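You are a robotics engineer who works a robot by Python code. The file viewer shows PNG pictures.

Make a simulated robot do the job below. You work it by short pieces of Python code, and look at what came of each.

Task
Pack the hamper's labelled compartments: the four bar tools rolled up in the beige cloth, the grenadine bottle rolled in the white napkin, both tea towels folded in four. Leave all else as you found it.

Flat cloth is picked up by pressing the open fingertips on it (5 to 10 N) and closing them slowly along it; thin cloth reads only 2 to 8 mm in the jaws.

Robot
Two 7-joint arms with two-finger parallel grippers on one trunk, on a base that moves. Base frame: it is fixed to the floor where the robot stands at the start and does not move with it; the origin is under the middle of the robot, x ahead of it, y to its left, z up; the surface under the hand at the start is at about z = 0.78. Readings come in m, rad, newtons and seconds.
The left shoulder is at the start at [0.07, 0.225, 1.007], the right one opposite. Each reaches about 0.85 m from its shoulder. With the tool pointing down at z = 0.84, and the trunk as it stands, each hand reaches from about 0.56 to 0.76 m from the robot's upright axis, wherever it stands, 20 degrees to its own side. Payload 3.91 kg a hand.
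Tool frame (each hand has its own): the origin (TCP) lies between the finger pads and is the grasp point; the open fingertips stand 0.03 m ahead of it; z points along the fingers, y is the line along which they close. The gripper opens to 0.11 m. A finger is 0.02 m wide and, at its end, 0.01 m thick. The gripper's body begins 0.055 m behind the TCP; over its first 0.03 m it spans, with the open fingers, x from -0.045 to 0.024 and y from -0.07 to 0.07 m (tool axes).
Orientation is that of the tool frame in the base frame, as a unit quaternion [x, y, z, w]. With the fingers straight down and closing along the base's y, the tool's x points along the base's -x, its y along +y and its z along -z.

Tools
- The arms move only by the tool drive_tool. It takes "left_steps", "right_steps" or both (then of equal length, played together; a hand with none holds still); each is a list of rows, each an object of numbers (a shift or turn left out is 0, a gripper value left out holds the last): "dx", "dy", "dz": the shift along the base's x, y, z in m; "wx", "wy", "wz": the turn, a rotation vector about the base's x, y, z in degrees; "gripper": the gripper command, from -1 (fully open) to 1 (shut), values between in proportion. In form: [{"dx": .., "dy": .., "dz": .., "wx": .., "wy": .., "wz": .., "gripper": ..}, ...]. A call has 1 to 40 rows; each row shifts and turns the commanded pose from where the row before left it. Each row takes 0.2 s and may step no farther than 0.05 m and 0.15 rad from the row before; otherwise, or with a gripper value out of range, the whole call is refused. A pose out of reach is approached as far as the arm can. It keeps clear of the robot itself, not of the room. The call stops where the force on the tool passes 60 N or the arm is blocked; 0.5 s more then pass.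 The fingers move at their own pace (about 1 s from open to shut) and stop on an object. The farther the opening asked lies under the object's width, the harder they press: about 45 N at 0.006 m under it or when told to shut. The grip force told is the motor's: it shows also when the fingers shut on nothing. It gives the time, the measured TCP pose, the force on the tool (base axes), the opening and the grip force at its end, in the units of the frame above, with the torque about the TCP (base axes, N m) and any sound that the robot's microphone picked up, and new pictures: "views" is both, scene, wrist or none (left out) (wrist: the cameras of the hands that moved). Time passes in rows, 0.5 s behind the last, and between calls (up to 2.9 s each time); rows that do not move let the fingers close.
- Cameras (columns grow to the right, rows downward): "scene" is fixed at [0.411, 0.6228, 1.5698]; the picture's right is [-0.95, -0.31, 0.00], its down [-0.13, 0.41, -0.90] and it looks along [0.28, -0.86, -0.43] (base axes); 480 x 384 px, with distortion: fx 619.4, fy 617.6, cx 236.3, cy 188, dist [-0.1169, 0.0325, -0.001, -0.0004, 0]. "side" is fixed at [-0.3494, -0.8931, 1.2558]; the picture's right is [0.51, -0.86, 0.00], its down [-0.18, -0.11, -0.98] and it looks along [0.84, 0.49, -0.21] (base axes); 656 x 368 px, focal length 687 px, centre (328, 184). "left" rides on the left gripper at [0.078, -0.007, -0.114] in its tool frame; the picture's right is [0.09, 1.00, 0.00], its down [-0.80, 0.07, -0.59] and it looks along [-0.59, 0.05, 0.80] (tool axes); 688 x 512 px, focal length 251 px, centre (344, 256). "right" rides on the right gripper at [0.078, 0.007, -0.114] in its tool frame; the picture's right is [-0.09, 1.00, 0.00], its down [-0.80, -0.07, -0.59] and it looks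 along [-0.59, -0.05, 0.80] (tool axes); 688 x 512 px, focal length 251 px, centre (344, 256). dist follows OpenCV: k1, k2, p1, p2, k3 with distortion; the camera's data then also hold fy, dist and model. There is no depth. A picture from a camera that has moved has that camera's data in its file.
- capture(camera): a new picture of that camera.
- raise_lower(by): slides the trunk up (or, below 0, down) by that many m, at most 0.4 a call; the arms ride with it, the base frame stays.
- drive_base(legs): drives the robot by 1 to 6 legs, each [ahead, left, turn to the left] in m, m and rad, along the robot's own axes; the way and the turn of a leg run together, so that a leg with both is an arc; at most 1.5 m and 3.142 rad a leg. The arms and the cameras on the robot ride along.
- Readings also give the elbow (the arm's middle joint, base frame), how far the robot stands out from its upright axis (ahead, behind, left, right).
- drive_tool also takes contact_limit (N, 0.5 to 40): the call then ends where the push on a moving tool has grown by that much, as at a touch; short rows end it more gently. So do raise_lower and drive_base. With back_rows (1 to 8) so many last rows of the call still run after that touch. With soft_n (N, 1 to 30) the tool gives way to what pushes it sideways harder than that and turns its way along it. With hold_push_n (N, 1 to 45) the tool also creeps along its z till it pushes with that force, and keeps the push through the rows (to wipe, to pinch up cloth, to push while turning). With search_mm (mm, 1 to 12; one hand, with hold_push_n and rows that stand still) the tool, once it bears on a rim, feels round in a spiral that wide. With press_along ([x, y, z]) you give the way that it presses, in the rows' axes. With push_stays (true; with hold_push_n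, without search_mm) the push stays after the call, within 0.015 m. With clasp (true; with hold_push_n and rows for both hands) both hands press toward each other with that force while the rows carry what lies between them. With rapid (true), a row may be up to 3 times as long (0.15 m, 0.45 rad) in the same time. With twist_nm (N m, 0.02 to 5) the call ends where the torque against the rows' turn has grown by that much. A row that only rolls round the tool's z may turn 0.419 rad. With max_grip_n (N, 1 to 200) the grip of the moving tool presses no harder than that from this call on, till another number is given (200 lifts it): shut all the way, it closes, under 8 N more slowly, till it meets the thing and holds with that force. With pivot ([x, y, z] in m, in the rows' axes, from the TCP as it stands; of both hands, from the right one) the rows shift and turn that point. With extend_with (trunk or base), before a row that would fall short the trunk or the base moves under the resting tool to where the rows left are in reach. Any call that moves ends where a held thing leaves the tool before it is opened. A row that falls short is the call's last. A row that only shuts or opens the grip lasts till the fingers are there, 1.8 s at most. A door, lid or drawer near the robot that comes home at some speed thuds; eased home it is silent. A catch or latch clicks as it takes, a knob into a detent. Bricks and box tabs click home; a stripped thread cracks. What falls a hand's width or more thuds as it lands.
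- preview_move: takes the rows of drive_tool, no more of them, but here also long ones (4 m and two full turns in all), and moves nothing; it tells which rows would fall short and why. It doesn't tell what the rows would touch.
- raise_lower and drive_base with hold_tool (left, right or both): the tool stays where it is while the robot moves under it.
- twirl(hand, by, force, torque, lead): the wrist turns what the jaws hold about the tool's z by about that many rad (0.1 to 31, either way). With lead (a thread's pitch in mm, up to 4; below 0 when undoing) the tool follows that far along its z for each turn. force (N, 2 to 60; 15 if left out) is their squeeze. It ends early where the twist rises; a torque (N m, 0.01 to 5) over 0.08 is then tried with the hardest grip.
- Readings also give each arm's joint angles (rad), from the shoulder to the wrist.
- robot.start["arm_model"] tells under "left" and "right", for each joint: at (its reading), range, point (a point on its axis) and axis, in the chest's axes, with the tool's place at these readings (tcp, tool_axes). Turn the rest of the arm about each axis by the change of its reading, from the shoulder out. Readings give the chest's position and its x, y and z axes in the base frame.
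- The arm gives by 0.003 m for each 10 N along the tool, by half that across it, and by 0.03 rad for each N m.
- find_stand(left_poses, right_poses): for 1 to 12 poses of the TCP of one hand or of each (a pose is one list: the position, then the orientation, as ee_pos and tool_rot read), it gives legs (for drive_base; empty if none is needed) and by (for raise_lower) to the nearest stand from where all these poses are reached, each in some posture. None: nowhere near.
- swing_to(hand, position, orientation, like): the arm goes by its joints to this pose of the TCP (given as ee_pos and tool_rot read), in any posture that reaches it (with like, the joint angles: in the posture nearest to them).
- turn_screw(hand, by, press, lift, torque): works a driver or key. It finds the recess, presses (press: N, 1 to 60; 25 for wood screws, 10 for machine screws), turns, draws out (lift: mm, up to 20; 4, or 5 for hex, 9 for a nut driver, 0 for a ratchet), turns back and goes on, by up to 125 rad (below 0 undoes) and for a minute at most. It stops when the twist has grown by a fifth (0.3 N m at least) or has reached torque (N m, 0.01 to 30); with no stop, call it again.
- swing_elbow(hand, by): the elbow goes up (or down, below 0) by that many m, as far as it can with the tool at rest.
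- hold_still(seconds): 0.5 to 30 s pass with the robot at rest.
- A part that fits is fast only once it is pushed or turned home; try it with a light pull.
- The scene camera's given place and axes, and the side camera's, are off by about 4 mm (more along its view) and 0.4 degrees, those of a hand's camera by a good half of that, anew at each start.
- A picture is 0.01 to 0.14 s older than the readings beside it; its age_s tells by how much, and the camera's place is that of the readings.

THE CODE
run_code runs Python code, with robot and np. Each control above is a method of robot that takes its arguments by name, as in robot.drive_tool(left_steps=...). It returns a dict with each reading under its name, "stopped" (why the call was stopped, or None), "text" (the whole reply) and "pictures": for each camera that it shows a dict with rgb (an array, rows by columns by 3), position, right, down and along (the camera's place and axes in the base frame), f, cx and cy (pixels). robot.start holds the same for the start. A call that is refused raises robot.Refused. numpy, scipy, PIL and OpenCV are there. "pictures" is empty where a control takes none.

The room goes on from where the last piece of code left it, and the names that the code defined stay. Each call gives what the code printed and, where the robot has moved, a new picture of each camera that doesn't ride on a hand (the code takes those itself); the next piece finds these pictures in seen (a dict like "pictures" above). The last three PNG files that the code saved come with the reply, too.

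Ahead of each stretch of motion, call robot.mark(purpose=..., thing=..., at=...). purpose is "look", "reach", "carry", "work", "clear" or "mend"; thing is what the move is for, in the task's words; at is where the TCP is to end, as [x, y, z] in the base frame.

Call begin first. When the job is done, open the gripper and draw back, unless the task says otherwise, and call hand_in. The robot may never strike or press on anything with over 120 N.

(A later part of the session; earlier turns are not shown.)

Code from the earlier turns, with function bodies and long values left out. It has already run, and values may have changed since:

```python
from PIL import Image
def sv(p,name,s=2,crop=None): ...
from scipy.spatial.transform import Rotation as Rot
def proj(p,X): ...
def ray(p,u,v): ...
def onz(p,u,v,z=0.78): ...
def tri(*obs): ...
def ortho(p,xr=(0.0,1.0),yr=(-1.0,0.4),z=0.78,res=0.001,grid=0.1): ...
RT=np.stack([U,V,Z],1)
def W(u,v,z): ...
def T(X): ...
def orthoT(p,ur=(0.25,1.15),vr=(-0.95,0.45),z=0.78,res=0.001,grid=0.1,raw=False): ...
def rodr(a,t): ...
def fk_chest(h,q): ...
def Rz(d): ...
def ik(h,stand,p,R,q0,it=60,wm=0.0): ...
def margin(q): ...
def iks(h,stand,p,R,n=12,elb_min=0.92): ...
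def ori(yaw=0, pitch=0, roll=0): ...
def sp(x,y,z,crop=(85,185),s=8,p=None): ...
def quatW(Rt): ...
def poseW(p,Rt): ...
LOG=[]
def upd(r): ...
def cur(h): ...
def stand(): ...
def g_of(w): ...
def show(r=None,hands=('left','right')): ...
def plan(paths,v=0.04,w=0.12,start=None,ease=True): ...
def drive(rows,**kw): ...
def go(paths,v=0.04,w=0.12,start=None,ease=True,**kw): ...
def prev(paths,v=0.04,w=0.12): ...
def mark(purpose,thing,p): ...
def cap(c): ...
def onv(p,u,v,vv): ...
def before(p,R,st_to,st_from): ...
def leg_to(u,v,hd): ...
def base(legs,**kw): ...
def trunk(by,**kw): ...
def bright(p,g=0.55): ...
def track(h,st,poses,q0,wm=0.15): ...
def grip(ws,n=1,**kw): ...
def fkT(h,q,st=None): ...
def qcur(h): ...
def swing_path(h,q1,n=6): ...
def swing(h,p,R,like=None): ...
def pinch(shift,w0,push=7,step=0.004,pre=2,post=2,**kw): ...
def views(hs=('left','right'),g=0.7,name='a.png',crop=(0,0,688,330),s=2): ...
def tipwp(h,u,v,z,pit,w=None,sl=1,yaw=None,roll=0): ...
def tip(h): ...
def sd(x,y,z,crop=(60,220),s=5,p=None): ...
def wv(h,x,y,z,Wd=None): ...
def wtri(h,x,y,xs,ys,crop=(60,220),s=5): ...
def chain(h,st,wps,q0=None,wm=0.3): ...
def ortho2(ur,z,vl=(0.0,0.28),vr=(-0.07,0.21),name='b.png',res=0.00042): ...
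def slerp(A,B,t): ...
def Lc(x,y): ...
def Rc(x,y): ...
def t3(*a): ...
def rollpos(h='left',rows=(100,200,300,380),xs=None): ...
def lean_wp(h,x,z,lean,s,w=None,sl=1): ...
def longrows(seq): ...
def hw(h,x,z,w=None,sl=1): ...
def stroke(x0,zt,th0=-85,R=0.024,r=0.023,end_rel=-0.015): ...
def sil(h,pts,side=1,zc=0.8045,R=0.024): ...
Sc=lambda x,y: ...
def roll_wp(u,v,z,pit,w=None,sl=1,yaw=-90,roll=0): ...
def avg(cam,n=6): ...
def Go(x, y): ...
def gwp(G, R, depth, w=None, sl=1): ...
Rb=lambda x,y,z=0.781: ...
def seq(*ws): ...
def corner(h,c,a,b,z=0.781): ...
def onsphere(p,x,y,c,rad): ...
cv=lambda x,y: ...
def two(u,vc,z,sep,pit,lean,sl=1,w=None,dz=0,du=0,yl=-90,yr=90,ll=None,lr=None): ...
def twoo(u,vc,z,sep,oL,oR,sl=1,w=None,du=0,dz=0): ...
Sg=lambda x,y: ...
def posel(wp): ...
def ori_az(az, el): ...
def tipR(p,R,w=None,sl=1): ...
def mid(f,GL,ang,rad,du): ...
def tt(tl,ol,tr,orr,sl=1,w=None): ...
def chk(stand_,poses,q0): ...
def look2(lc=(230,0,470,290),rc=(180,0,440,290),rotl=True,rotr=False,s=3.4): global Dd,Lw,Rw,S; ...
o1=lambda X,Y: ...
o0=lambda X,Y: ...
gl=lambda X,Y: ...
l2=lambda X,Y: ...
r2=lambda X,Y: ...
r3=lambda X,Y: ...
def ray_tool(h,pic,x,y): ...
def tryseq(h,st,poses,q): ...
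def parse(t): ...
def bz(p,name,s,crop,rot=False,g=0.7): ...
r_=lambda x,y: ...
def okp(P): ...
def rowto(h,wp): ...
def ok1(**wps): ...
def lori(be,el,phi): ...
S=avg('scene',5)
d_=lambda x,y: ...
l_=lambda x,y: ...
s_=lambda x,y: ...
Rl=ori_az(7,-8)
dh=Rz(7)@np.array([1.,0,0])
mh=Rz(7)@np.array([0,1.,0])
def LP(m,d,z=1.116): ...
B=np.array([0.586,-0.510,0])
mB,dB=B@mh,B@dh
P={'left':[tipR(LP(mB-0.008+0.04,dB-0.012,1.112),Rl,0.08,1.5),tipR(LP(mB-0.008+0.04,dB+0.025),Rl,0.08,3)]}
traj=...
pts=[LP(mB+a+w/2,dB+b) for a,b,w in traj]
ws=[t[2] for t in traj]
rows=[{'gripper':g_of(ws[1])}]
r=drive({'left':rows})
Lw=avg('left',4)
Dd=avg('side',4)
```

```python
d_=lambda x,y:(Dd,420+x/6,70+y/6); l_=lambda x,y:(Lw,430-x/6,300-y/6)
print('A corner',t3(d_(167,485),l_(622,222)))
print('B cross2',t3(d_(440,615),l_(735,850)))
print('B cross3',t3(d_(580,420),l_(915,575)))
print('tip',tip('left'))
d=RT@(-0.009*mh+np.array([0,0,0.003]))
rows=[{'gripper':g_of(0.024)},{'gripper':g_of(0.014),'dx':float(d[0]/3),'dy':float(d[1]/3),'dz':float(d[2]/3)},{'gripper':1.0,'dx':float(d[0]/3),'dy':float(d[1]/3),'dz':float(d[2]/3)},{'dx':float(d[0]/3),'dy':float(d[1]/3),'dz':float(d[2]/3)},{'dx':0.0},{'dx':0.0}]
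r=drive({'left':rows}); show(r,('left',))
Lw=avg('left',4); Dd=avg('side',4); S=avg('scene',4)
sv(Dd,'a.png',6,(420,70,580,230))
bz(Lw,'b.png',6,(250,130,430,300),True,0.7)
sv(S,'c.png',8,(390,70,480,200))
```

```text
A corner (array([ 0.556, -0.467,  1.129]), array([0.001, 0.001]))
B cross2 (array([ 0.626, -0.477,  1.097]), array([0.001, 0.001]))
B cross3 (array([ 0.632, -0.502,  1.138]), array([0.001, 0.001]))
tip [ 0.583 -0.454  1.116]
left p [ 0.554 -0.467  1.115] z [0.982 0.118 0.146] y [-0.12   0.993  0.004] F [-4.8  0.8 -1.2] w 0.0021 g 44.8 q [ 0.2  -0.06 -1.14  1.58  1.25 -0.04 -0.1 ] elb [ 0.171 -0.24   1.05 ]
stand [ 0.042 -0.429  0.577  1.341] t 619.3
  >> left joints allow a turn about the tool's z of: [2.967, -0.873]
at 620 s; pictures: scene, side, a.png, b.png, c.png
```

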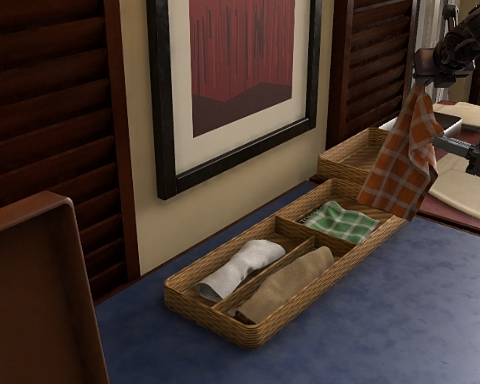

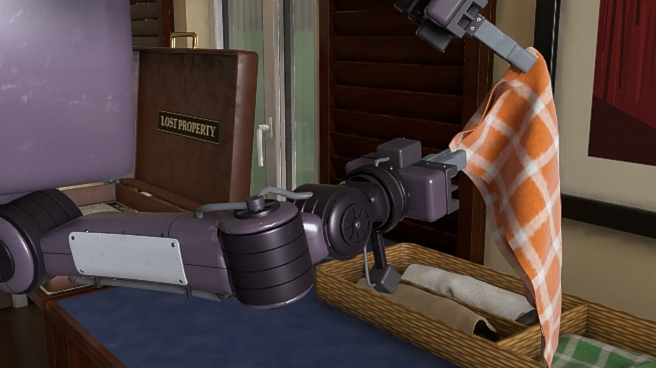

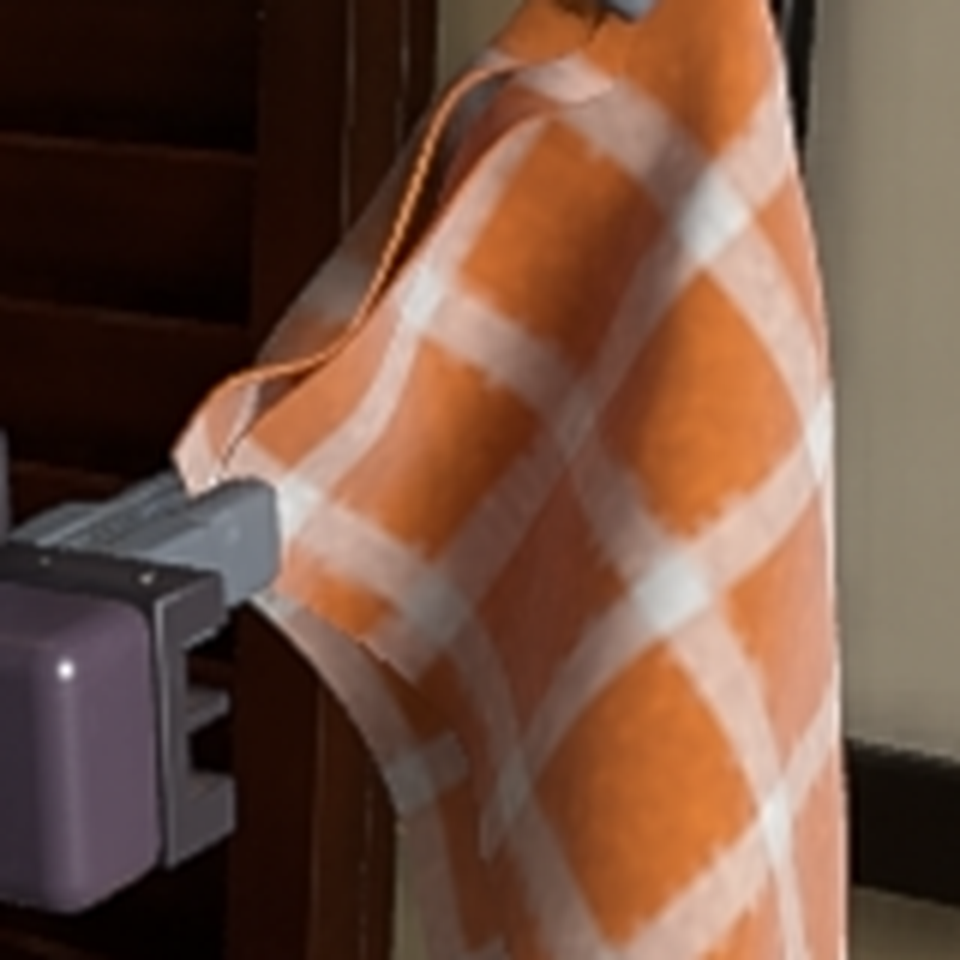

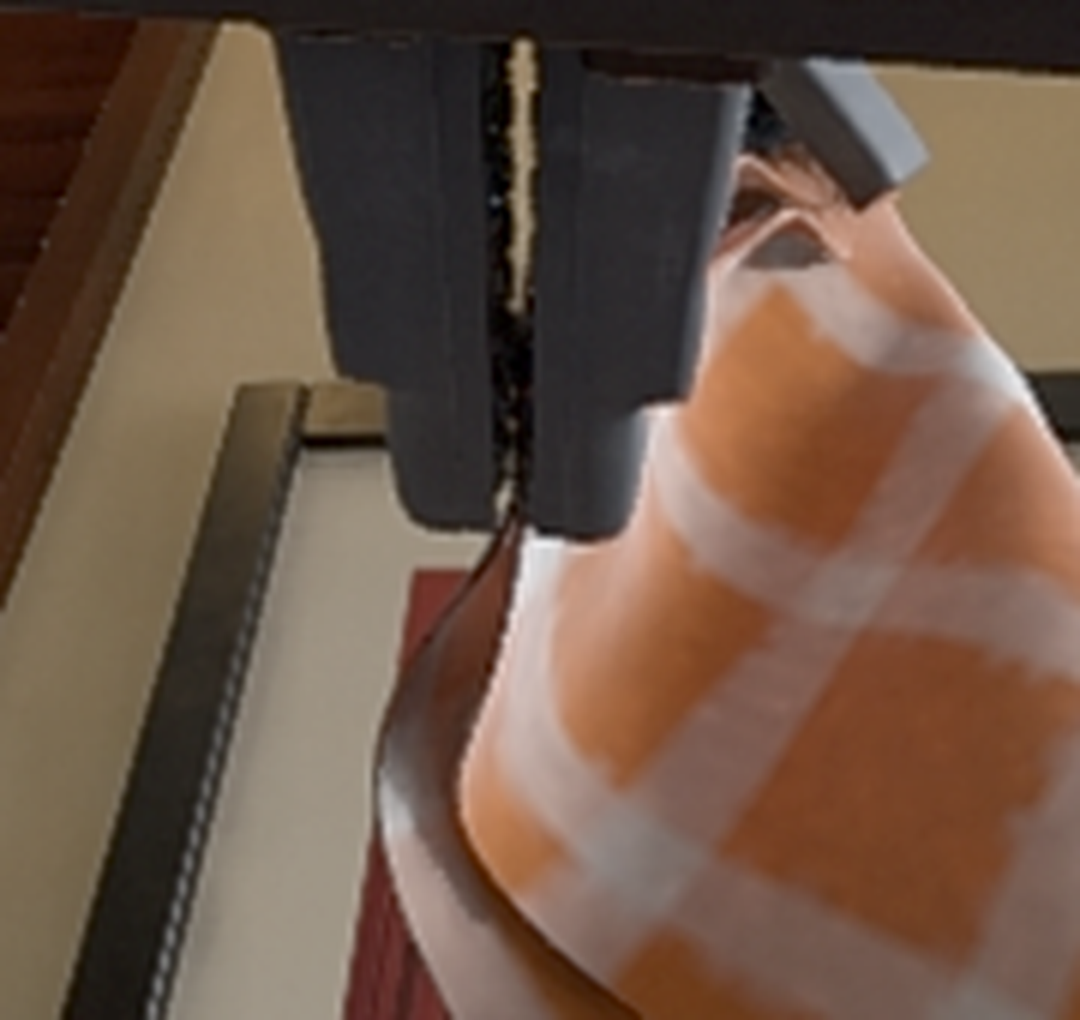

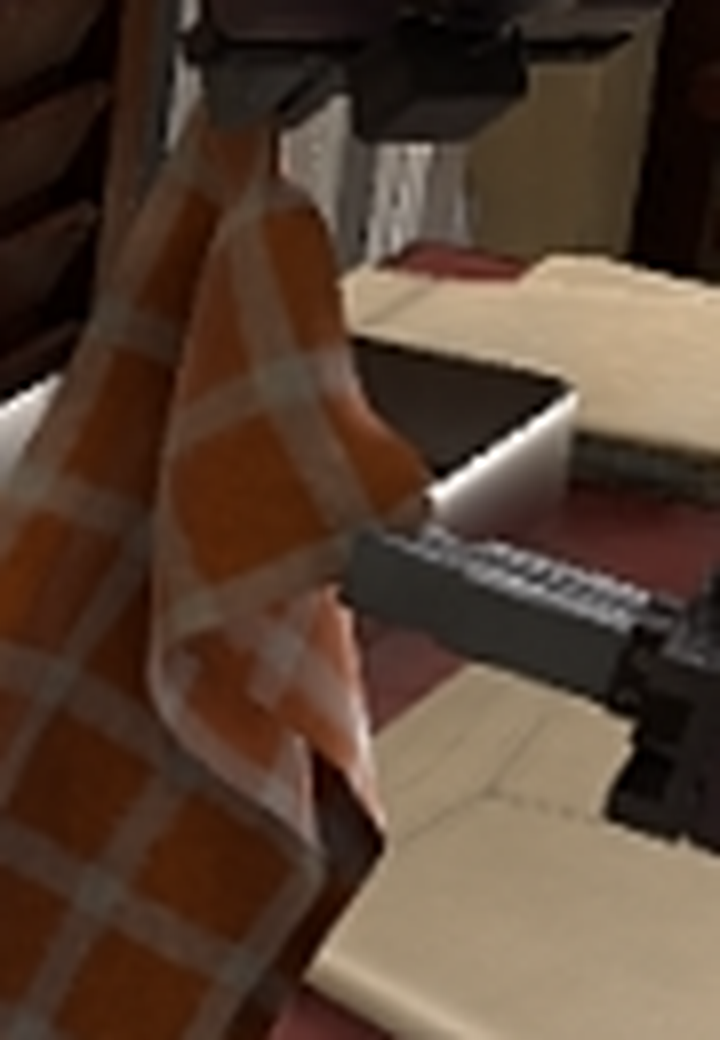

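```python
vc=-0.62; SEP=0.122
def tw(u,z,pit,sl=1,ll=30,lr=10,v=None,dz=0.006,w=None): return two(u,vc if v is None else v,z,SEP,pit,0,sl=sl,ll=ll,lr=lr,dz=dz,w=w)
wipe=[(0.665,1.12,25),(0.76,1.095,27),(0.84,1.06,29),(0.89,1.015,30),(0.93,0.965,30),(0.955,0.95,30),(0.93,0.92,30),(0.87,0.89,27),(0.81,0.85,22),(0.765,0.82,18)]
poses=[tw(*w) for w in wipe]
qg={'left':np.array(parse(LOG[149])['left_joint angles']),'right':np.array(parse(LOG[149])['right_joint angles'])}
for st in [(0.205,-0.43,-6,1.34),(0.205,-0.43,-12,1.34),(0.2,-0.455,-10,1.34),(0.2,-0.455,-14,1.34),(0.2,-0.455,-10,1.37),(0.18,-0.48,-10,1.34)]:
    print(st,chk(st,poses,qg).round(3))
print([ (i,parse(LOG[i])['robot x, y, heading']) for i in (148,149)])
```

```text
(0.205, -0.43, -6, 1.34) [0. 0. 0. 0. 0. 0. 0. 0. 0. 0.]
(0.205, -0.43, -12, 1.34) [0.    0.    0.    0.    0.    0.007 0.    0.    0.    0.   ]
(0.2, -0.455, -10, 1.34) [0.    0.    0.    0.    0.    0.001 0.    0.    0.    0.   ]
(0.2, -0.455, -14, 1.34) [0.    0.    0.    0.    0.    0.023 0.003 0.014 0.034 0.044]
(0.2, -0.455, -10, 1.37) [0.    0.    0.    0.    0.    0.018 0.    0.    0.    0.   ]
(0.18, -0.48, -10, 1.34) [0.    0.    0.    0.    0.    0.026 0.007 0.012 0.032 0.042]
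[(148, [-0.0913, -0.4028, -0.344]), (149, [0.0397, -0.4733, -0.448])]
at 620 s; pictures: none, as the robot has not moved
```

```python
for st in [(0.205,-0.428,0.6,1.34),(0.22,-0.428,0.6,1.34),(0.21,-0.44,-2,1.34)]:
    print(st,chk(st,poses,qg).round(3))
pl,Rl0=cur('left'); pr,Rr0=cur('right')
Gl=tip('left')-0.010*Rl0[:,2]; Gr=tip('right')-0.008*Rr0[:,2]; print(Gl,Gr,np.linalg.norm(Gl-Gr))
fin=tw(0.60,1.125,25)
Gl1=fin['left'][0]+0.02*fin['left'][1][:,2]; Gr1=fin['right'][0]+0.022*fin['right'][1][:,2]
e0=Gl-Gr; e1=Gl1-Gr1; ax=np.cross(e0,e1); ang=np.arctan2(np.linalg.norm(ax),e0@e1); ax/=np.linalg.norm(ax)
P={'left':[],'right':[]}
for s in (0.2,0.4,0.6,0.8,1.0):
    e=Rot.from_rotvec(ax*ang*s).apply(e0); e=e/np.linalg.norm(e)*(np.linalg.norm(e1)+(np.linalg.norm(e0)-np.linalg.norm(e1))*max(0,1-2.5*s))
    g=Gr+(Gr1-Gr)*np.array([s,s,s**1.4])
    P['right'].append(gwp(g,slerp(Rr0,fin['right'][1],min(1,s*1.15)),0.008,None,1.2)); P['left'].append(gwp(g+e,slerp(Rl0,fin['left'][1],s),0.010,None,1.2))
    print(s,g.round(3),(g+e).round(3))
r=prev(P)
```

```text
(0.205, -0.428, 0.6, 1.34) [0.    0.    0.    0.    0.    0.031 0.009 0.    0.    0.   ]
(0.22, -0.428, 0.6, 1.34) [0.    0.    0.    0.    0.    0.007 0.    0.    0.    0.   ]
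(0.21, -0.44, -2, 1.34) [0. 0. 0. 0. 0. 0. 0. 0. 0. 0.]
[ 0.574 -0.465  1.118] [ 0.64  -0.506  1.225] 0.13215492199781578
0.2 [ 0.632 -0.541  1.214] [ 0.575 -0.471  1.124]
0.4 [ 0.624 -0.576  1.196] [ 0.579 -0.484  1.128]
0.6 [ 0.616 -0.611  1.173] [ 0.584 -0.501  1.13 ]
0.8 [ 0.608 -0.646  1.147] [ 0.591 -0.526  1.131]
1.0 [ 0.6   -0.681  1.119] [ 0.6   -0.559  1.131]
rows 19
left hand would fall short: row 16 (row 16: the arm would meet the robot's body; short by 0.01 m and 0.105 rad; the last pose is in reach with the trunk moved by 0.1 m; with extend_with the robot looks for a place from which the rows are in reach)
at 620 s; pictures: scene, side
```

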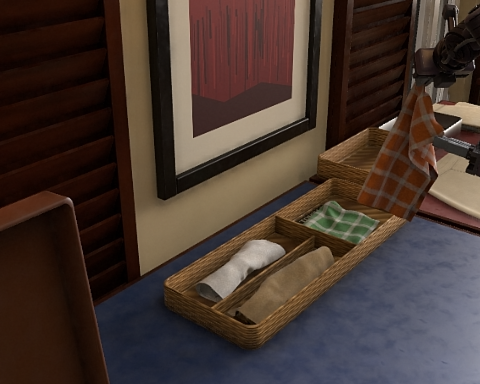

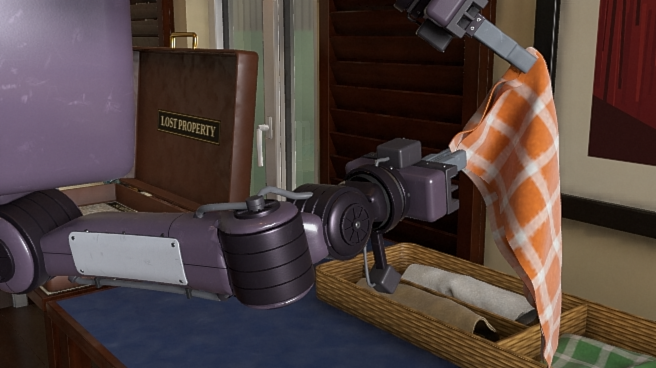

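```python
stF=(0.2,-0.455,-9.0); st0=stand()
def back(wp):
    Rm=Rz(st0[2]-stF[2]); return (np.array([st0[0],st0[1],0])+Rm@(wp[0]-np.array([stF[0],stF[1],0])),Rm@wp[1],wp[2],wp[3])
print(chk(stF+(1.34,),poses,qg).round(3))
fin={h:back(w) for h,w in tw(0.685,1.135,25).items()}
Gl1=fin['left'][0]+0.02*fin['left'][1][:,2]; Gr1=fin['right'][0]+0.022*fin['right'][1][:,2]
e0=Gl-Gr; e1=Gl1-Gr1; ax=np.cross(e0,e1); ang=np.arctan2(np.linalg.norm(ax),e0@e1); ax/=np.linalg.norm(ax)
P={'left':[],'right':[]}
for s in (0.2,0.4,0.6,0.8,1.0):
    e=Rot.from_rotvec(ax*ang*s).apply(e0); e=e/np.linalg.norm(e)*(np.linalg.norm(e1)+(np.linalg.norm(e0)-np.linalg.norm(e1))*max(0,1-2.5*s))
    g=Gr+(Gr1-Gr)*np.array([s,s,s**1.4])
    P['right'].append(gwp(g,slerp(Rr0,fin['right'][1],min(1,s*1.15)),0.008,None,1.3)); P['left'].append(gwp(g+e,slerp(Rl0,fin['left'][1],s),0.010,None,1.3))
    print(s,g.round(3),(g+e).round(3))
r=prev(P)
```

```text
[0. 0. 0. 0. 0. 0. 0. 0. 0. 0.]
0.2 [ 0.623 -0.519  1.215] [ 0.562 -0.451  1.126]
0.4 [ 0.607 -0.532  1.198] [ 0.553 -0.443  1.133]
0.6 [ 0.59  -0.545  1.178] [ 0.545 -0.439  1.136]
0.8 [ 0.574 -0.558  1.155] [ 0.54  -0.441  1.139]
1.0 [ 0.557 -0.571  1.129] [ 0.537 -0.451  1.141]
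rows 19
left hand would fall short: row 16 (row 16: the arm would meet the robot's body; short by 0.002 m and 0.087 rad; another posture of the arm reaches the last pose; with extend_with the robot looks for a place from which the rows are in reach)
at 620 s; pictures: scene, side
```

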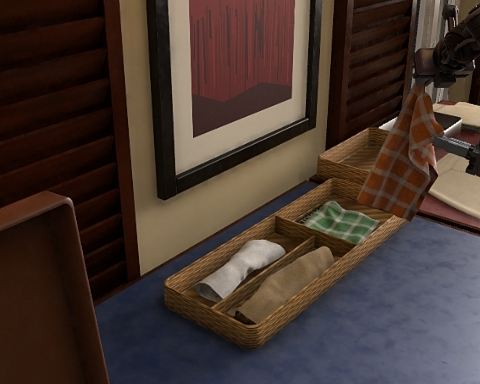

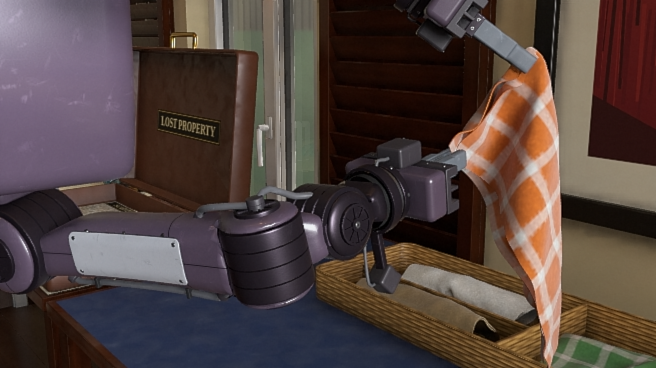

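```python
def mk(sl,mid=None,bow=0.0,fin=fin):
    Gl1=fin['left'][0]+0.02*fin['left'][1][:,2]; Gr1=fin['right'][0]+0.022*fin['right'][1][:,2]
    e0=Gl-Gr; e1=Gl1-Gr1; ax=np.cross(e0,e1); ang=np.arctan2(np.linalg.norm(ax),e0@e1); ax/=np.linalg.norm(ax)
    P={'left':[],'right':[]}
    for s in (0.2,0.4,0.6,0.8,1.0):
        e=Rot.from_rotvec(ax*ang*s).apply(e0); e=e/np.linalg.norm(e)*(np.linalg.norm(e1)+(np.linalg.norm(e0)-np.linalg.norm(e1))*max(0,1-2.5*s))
        g=Gr+(Gr1-Gr)*np.array([s,s,s**1.4])+np.array([0,bow*np.sin(np.pi*s),0])
        if mid is None: Rl_=slerp(Rl0,fin['left'][1],s)
        else: Rl_=slerp(Rl0,mid,s/0.4) if s<=0.4 else slerp(mid,fin['left'][1],(s-0.4)/0.6)
        P['right'].append(gwp(g,slerp(Rr0,fin['right'][1],min(1,s*1.15)),0.008,None,sl)); P['left'].append(gwp(g+e,Rl_,0.010,None,sl))
    return P
Rm=slerp(Rl0,fin['left'][1],0.4); print(Rm.round(2))
for nm,Pp in [('slow',mk(2.0)),('yaw first',mk(1.3,Rz(-22)@slerp(Rl0,fin['left'][1],0.22))),('bow',mk(1.3,None,0.04)),('yaw+bow',mk(1.4,Rz(-22)@slerp(Rl0,fin['left'][1],0.22),0.03))]:
    ok,t=okp(Pp); print(nm,ok,len(plan(Pp)[0]['left']),t[:200])
```

```text
[[-0.12  0.3   0.95]
 [ 0.37  0.9  -0.24]
 [-0.92  0.32 -0.21]]
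slow True 28 every row is in reach
yaw first True 20 every row is in reach
bow False 19 left hand would fall short: row 15 (row 15: the arm would meet the robot's body; short by 0.005 m and 0.07 rad; another posture of the arm reaches the last pose; with extend_with the robot looks for a
yaw+bow True 22 every row is in reach
at 620 s; pictures: scene, side
```

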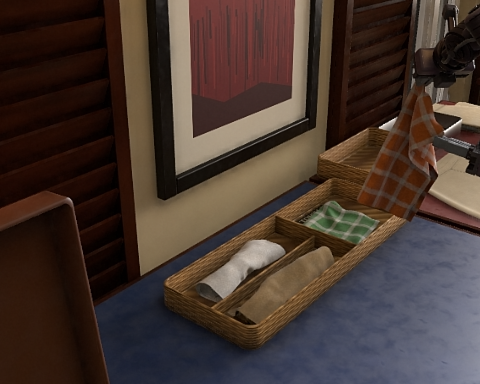

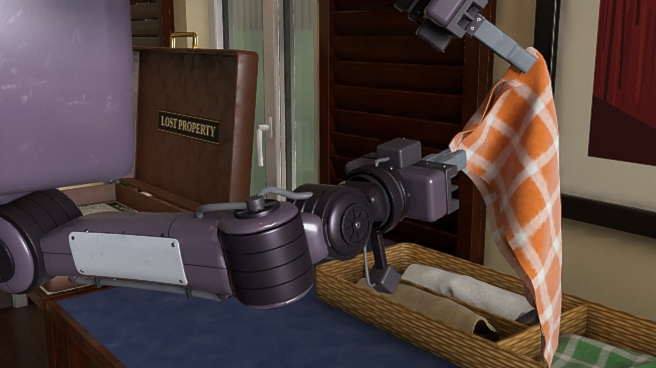

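```python
P=mk(1.5,Rz(-22)@slerp(Rl0,fin['left'][1],0.22),0.015)
ok,t=okp(P); print(t[:100])
if ok:
    mark('carry','orange tea towel',fin['left'][0])
    r=go(P)
    lp,rp=look2(lc=(200,0,480,300),rc=(180,0,460,300),s=3)
```

```text
every row is in reach
left p [ 0.527 -0.443  1.156] z [ 0.496 -0.376 -0.783] y [0.856 0.364 0.367] F [-0.8 -0.4  0.3] w 0.0021 g 45.3 q [ 1.19  0.47 -1.03  1.98 -1.48 -0.62  1.52] elb [ 0.363 -0.082  1.248]
right p [ 0.549 -0.576  1.149] z [ 0.389  0.233 -0.891] y [-0.906 -0.08  -0.416] F [-1.2  0.5  0.1] w 0.0046 g 45.0 q [ 2.2   0.86 -2.17  2.07 -0.91  0.02  1.07] elb [ 0.286 -0.868  1.455]
stand [ 0.042 -0.43   0.577  1.341] t 625.1
  >> left joints allow a turn about the tool's z of: [4.712, -1.396] | right joints allow a turn about the tool's z of: [1.92, -4.189]
at 625 s; pictures: scene, side, z.png
```

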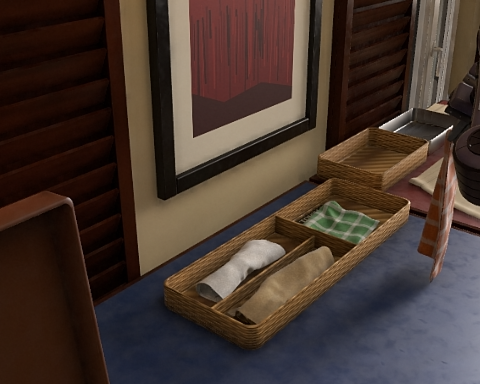

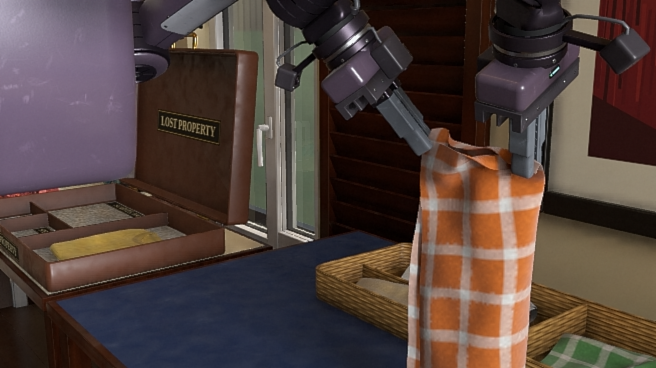

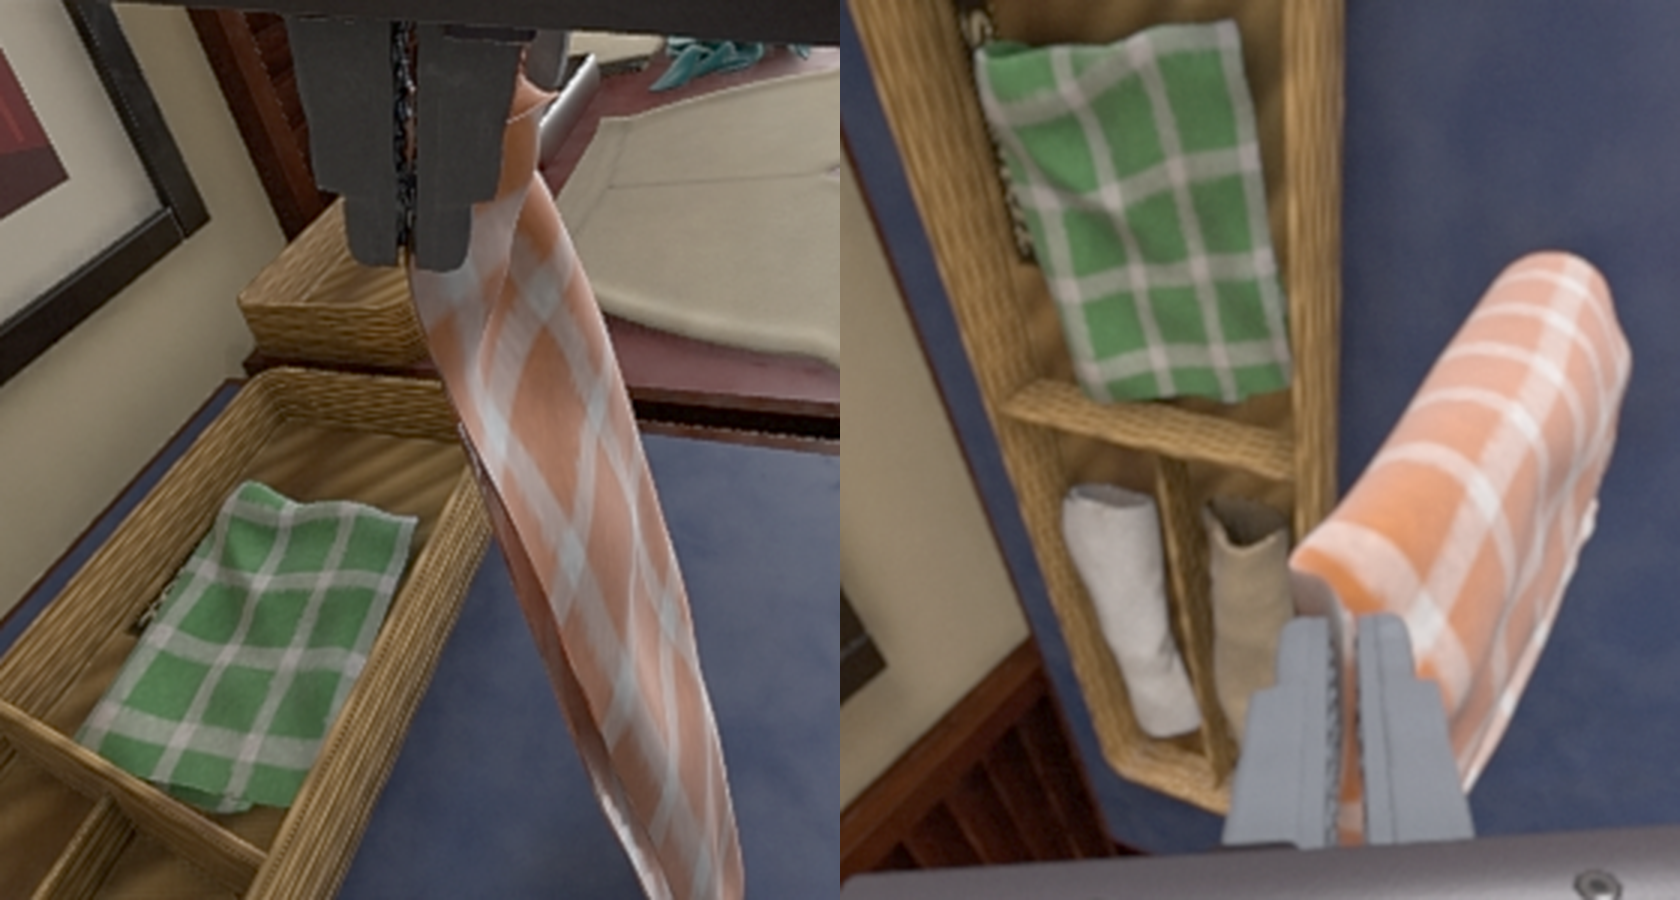

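```python
Dd=avg('side',4); S=avg('scene',4); Lw=avg('left',4); Rw=avg('right',4)
sv(Dd,'a.png',4,(380,90,580,368)); sv(S,'b.png',6,(400,120,480,300)); bz(Lw,'c.png',2,(0,0,688,330),True)
```

```text
at 625 s; pictures: a.png, b.png, c.png
```

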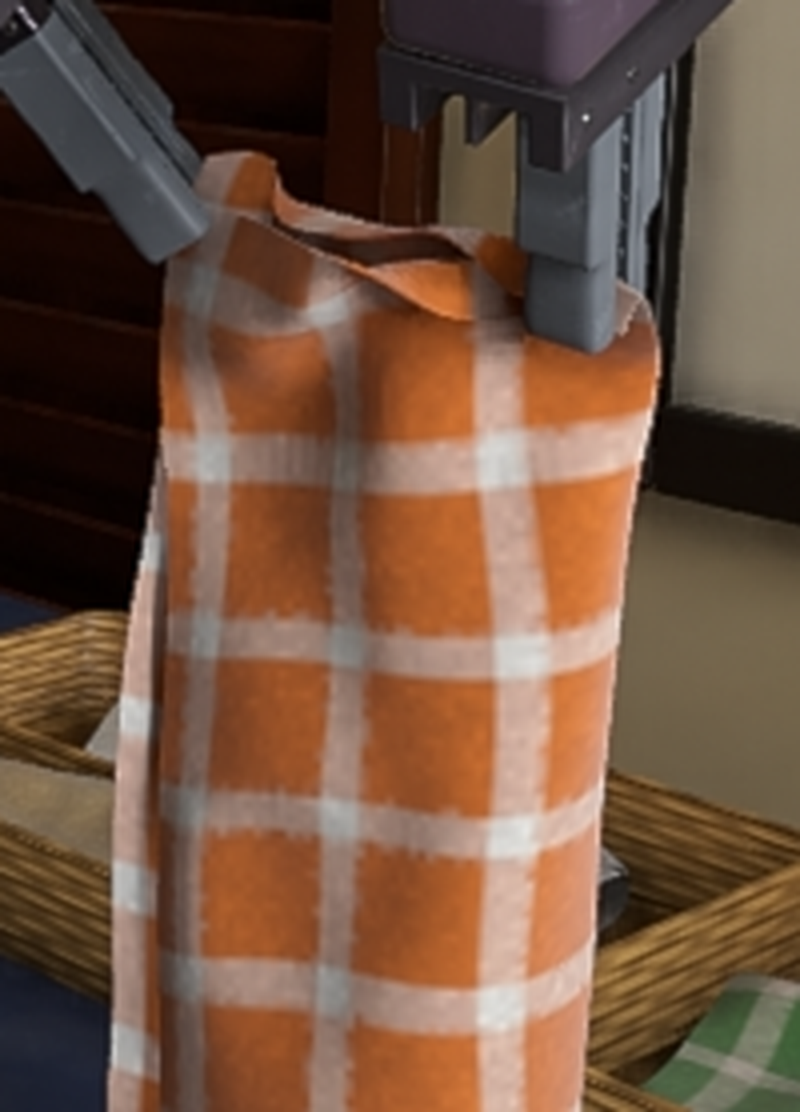

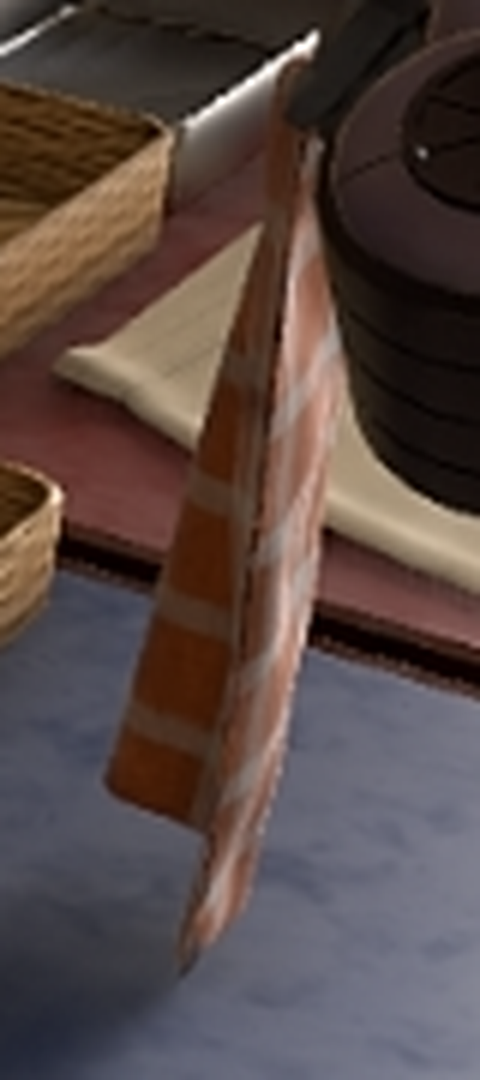

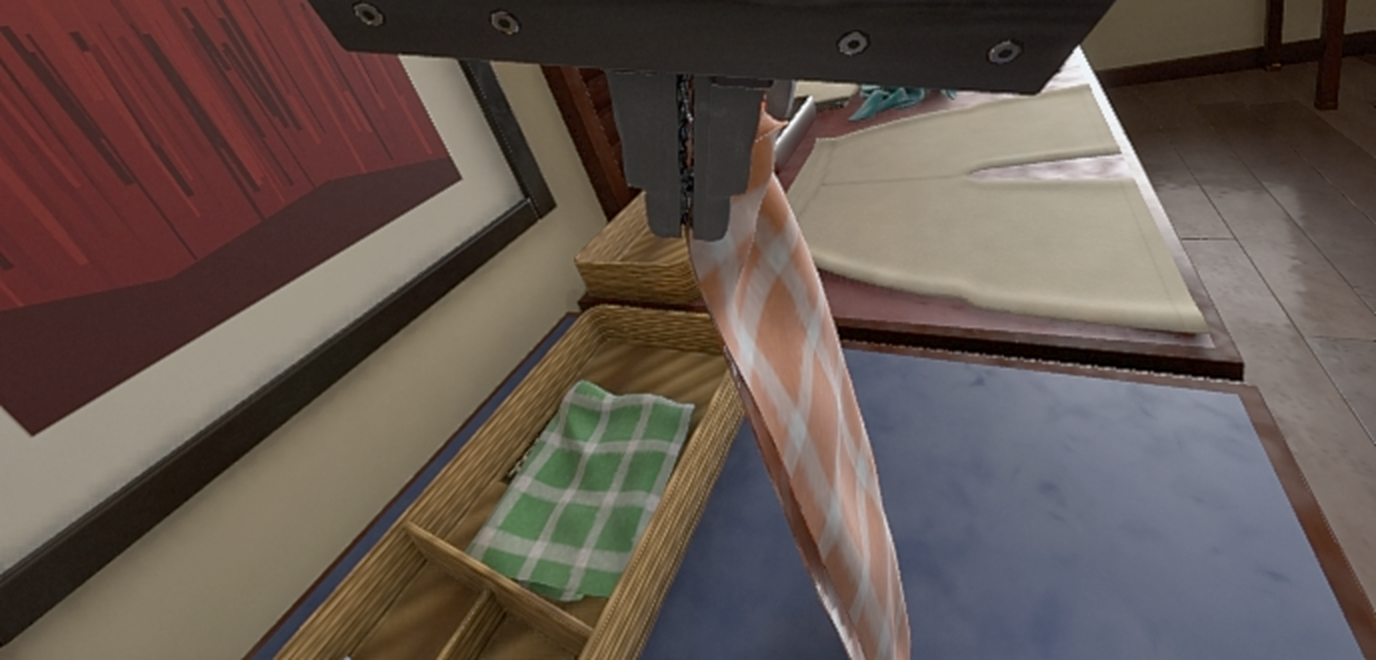

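```python
print(t3((S,400+108/6,120+790/6),rp(1520,265)))
mark('carry','orange tea towel',(0.672,-0.552,1.157))
r=base([leg_to(*stF)])
print(stand(),tip('left'),tip('right'))
lp,rp=look2(lc=(200,0,480,300),rc=(180,0,460,300),s=3)
```

```text
(array([ 0.61 , -0.548,  0.794]), array([0.009, 0.009]))
left p [ 0.683 -0.548  1.156] z [ 0.426 -0.452 -0.784] y [0.905 0.22  0.365] F [-2.9  2.5  0.2] w 0.0021 g 45.3 q [ 1.19  0.47 -1.03  1.98 -1.48 -0.62  1.52] elb [ 0.579 -0.165  1.248]
right p [ 0.683 -0.683  1.148] z [ 0.419  0.167 -0.892] y [-0.908  0.069 -0.413] F [-1.9  1.2 -0.6] w 0.0046 g 44.7 q [ 2.2   0.86 -2.17  2.07 -0.91  0.02  1.07] elb [ 0.375 -0.928  1.455]
stand [ 0.207 -0.456 -8.762  1.341] t 627.6
[0.0307, -0.495, -0.502] [0.54, 0.26, 0.42, 0.52]
(np.float64(0.2071111967535076), np.float64(-0.45617448655019044), np.float64(-8.762481315567326), np.float64(1.3406)) [ 0.696 -0.562  1.132] [ 0.695 -0.678  1.122]
at 628 s; pictures: scene, side, z.png
```

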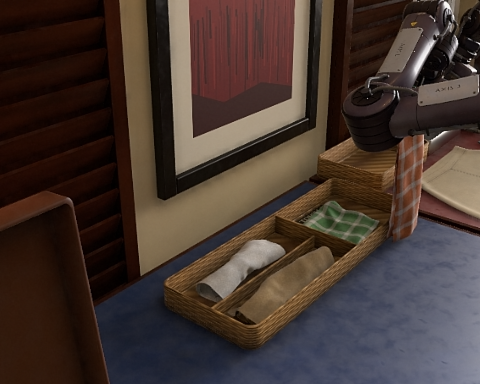

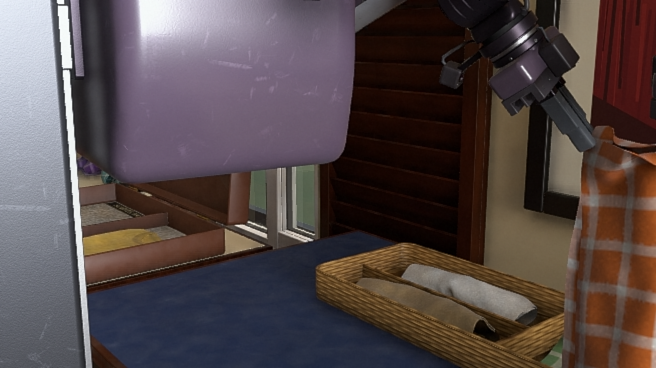

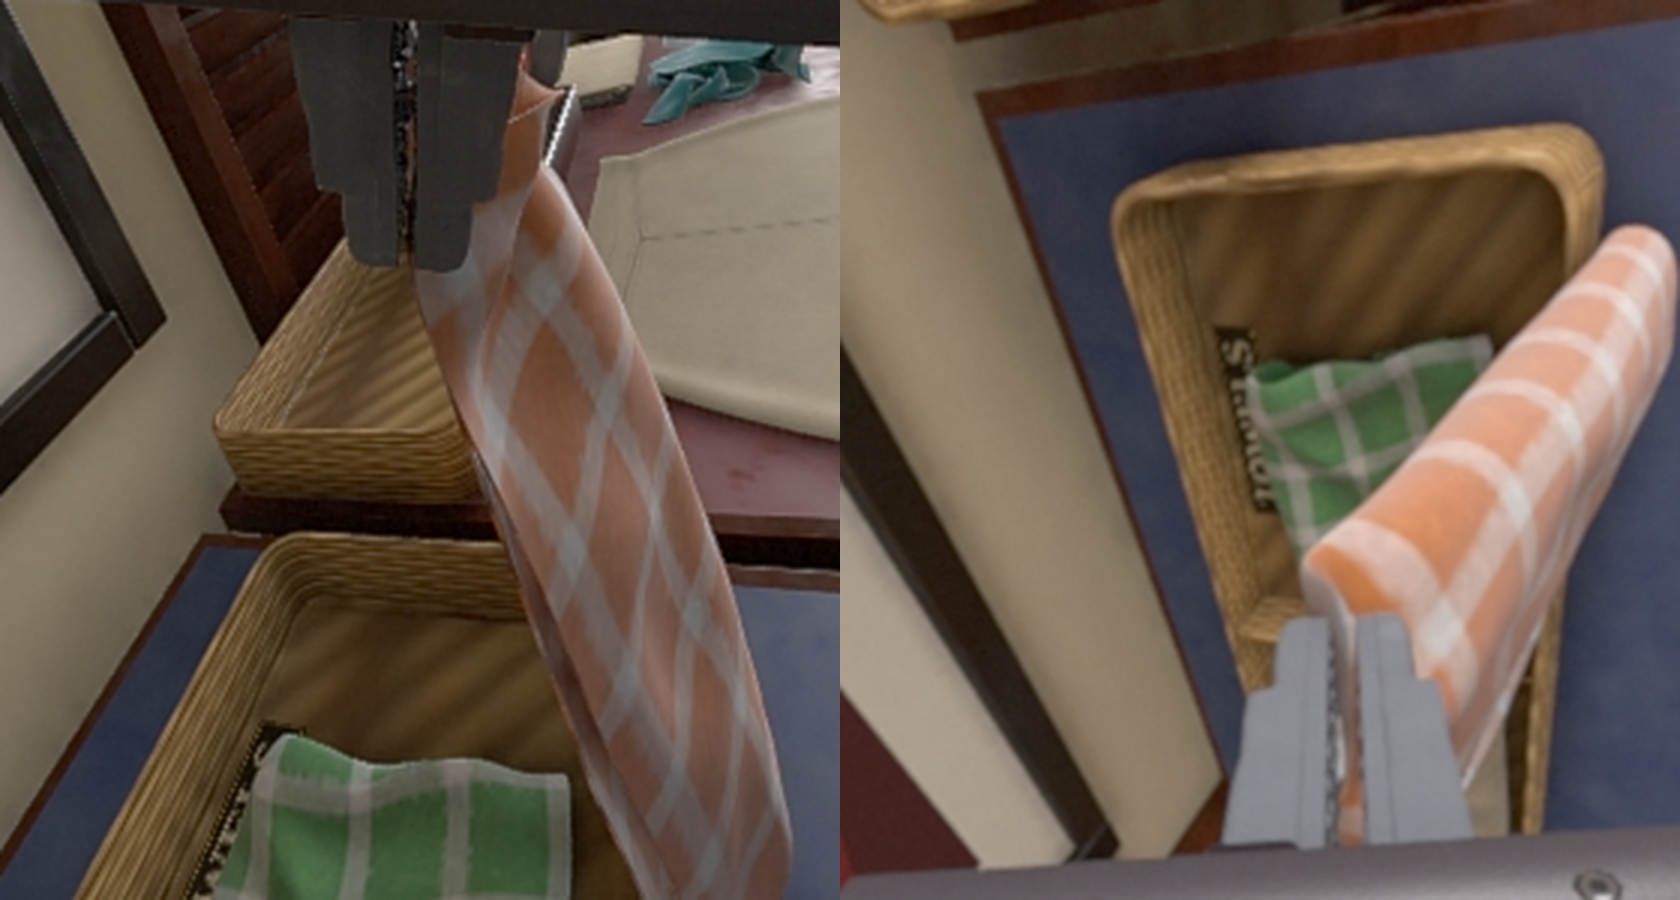

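```python
Rw=avg('right',4); Lw=avg('left',4); S=avg('scene',4)
a=orthoT(Rw,(0.62,1.02),(-0.78,-0.40),0.842,0.0006,0.05); b=orthoT(Rw,(0.62,1.02),(-0.78,-0.40),0.79,0.0006,0.05)
im=Image.new('RGB',(a.width*2,a.height)); im.paste(a,(0,0)); im.paste(b,(a.width,0)); im.save('a.png')
sv(S,'b.png',7,(340,130,450,260)); bz(Rw,'c.png',4,(280,20,520,290),False,0.9)
```

```text
at 628 s; pictures: a.png, b.png, c.png
```

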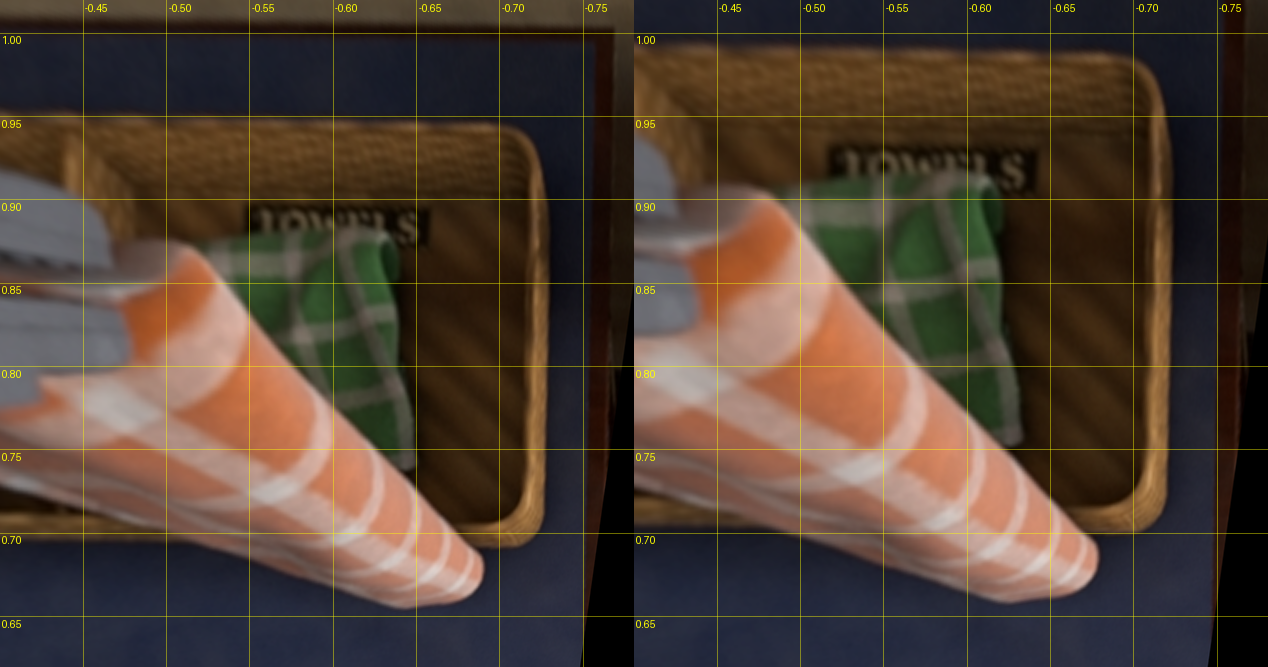

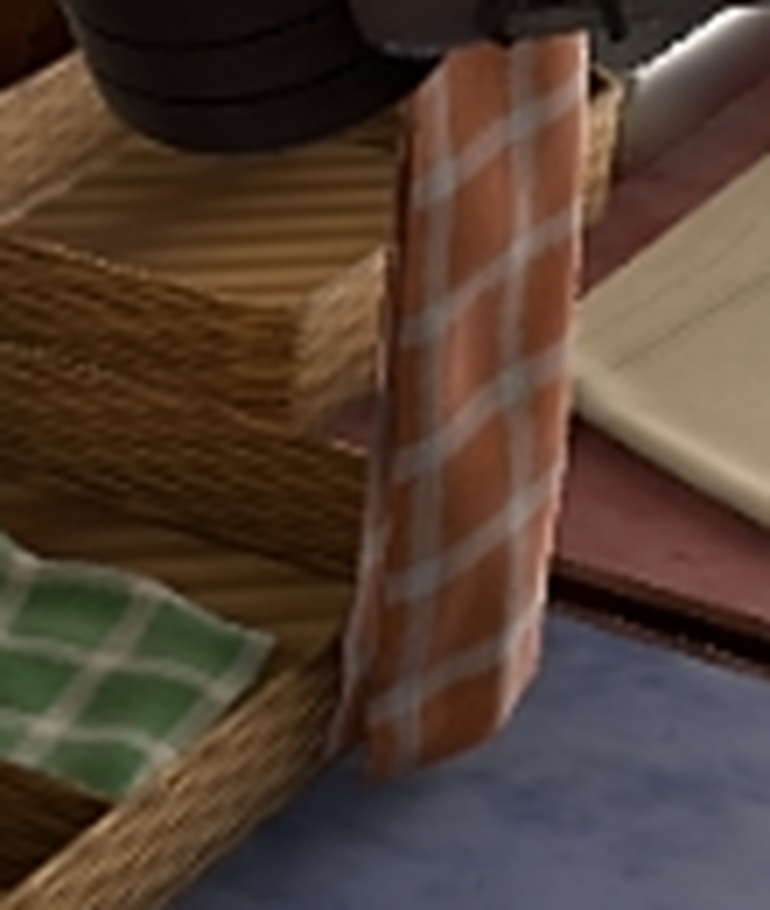

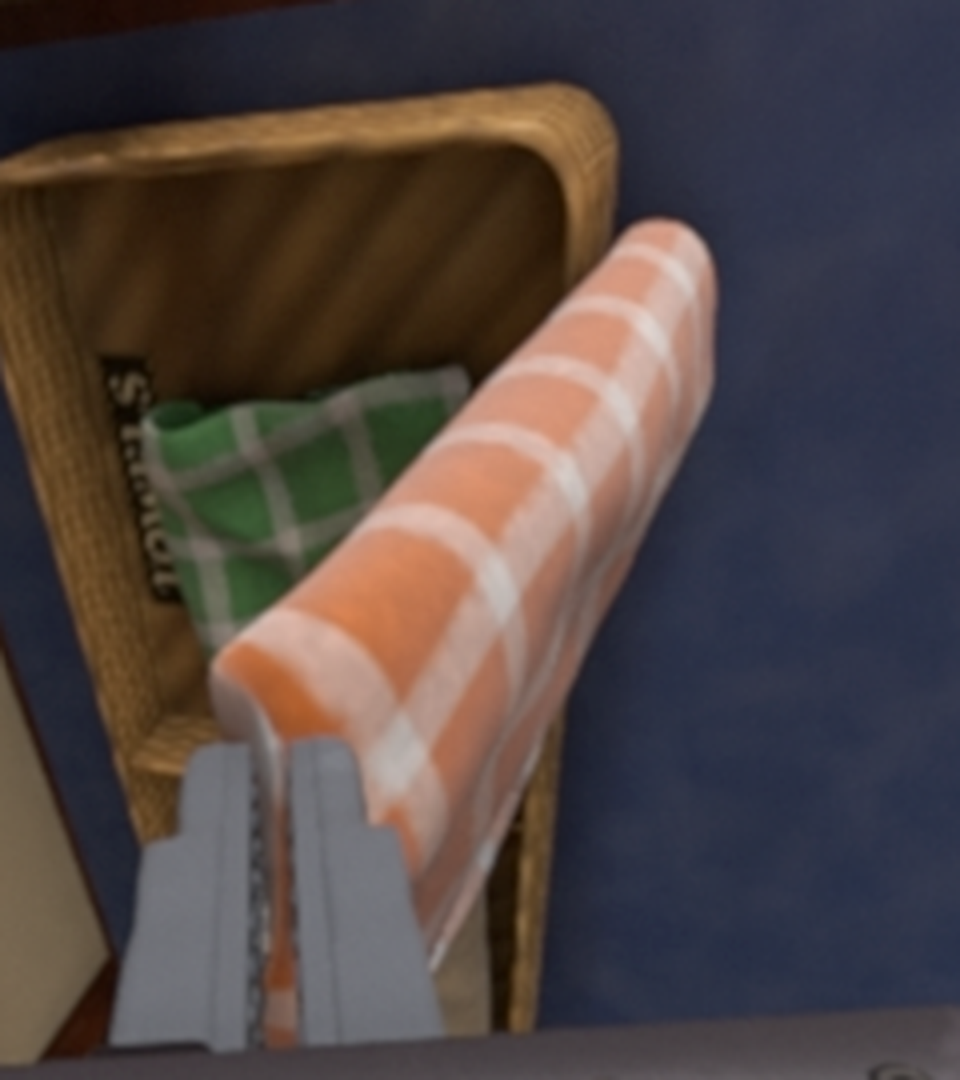

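```python
def tw(u,v,z,pit,sl=1,sep=0.129,ll=30,lr=5,dz=0.005,w=None,yr=82): return two(u,v,z,sep,pit,0,sl=sl,ll=ll,lr=lr,dz=dz,w=w,yr=yr)
P=seq(tw(0.71,-0.607,1.128,25,2.2,sep=0.127,lr=7,yr=85),tw(0.745,-0.585,1.112,26,2.2),tw(0.785,-0.578,1.092,27,2))
rest=seq(tw(0.84,-0.585,1.06,29),tw(0.89,-0.59,1.015,30),tw(0.93,-0.595,0.965,30),tw(0.95,-0.595,0.95,30),tw(0.92,-0.595,0.915,30),tw(0.87,-0.595,0.89,27),tw(0.81,-0.595,0.85,22),tw(0.765,-0.595,0.82,18))
print(okp({h:P[h]+rest[h] for h in P}))
ok,t=okp(P)
if ok:
    mark('work','orange tea towel: draw it over the rim',P['left'][-1][0])
    r=go(P)
    lp,rp=look2(lc=(130,0,410,300),rc=(280,0,560,300),s=3)
    sv(S,'b.png',7,(320,130,450,260))
```

```text
(True, 'every row is in reach')
left p [ 0.776 -0.503  1.112] z [ 0.456 -0.448 -0.769] y [0.89  0.231 0.393] F [-2.   1.5  0.2] w 0.0021 g 44.5 q [ 1.22  0.66 -1.19  1.79 -1.09 -0.49  1.13] elb [ 0.564 -0.113  1.262]
right p [ 0.774 -0.644  1.107] z [ 0.458  0.075 -0.886] y [-0.881  0.176 -0.44 ] F [-1.8  1.4  0.4] w 0.0046 g 45.3 q [ 2.    0.51 -2.14  1.71 -0.86 -0.05  1.2 ] elb [ 0.462 -0.857  1.443]
stand [ 0.207 -0.455 -8.762  1.341] t 631.2
  >> left joints allow a turn about the tool's z of: [4.712, -2.094] | right joints allow a turn about the tool's z of: [2.094, -4.363]
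at 631 s; pictures: scene, side, z.png, b.png
```

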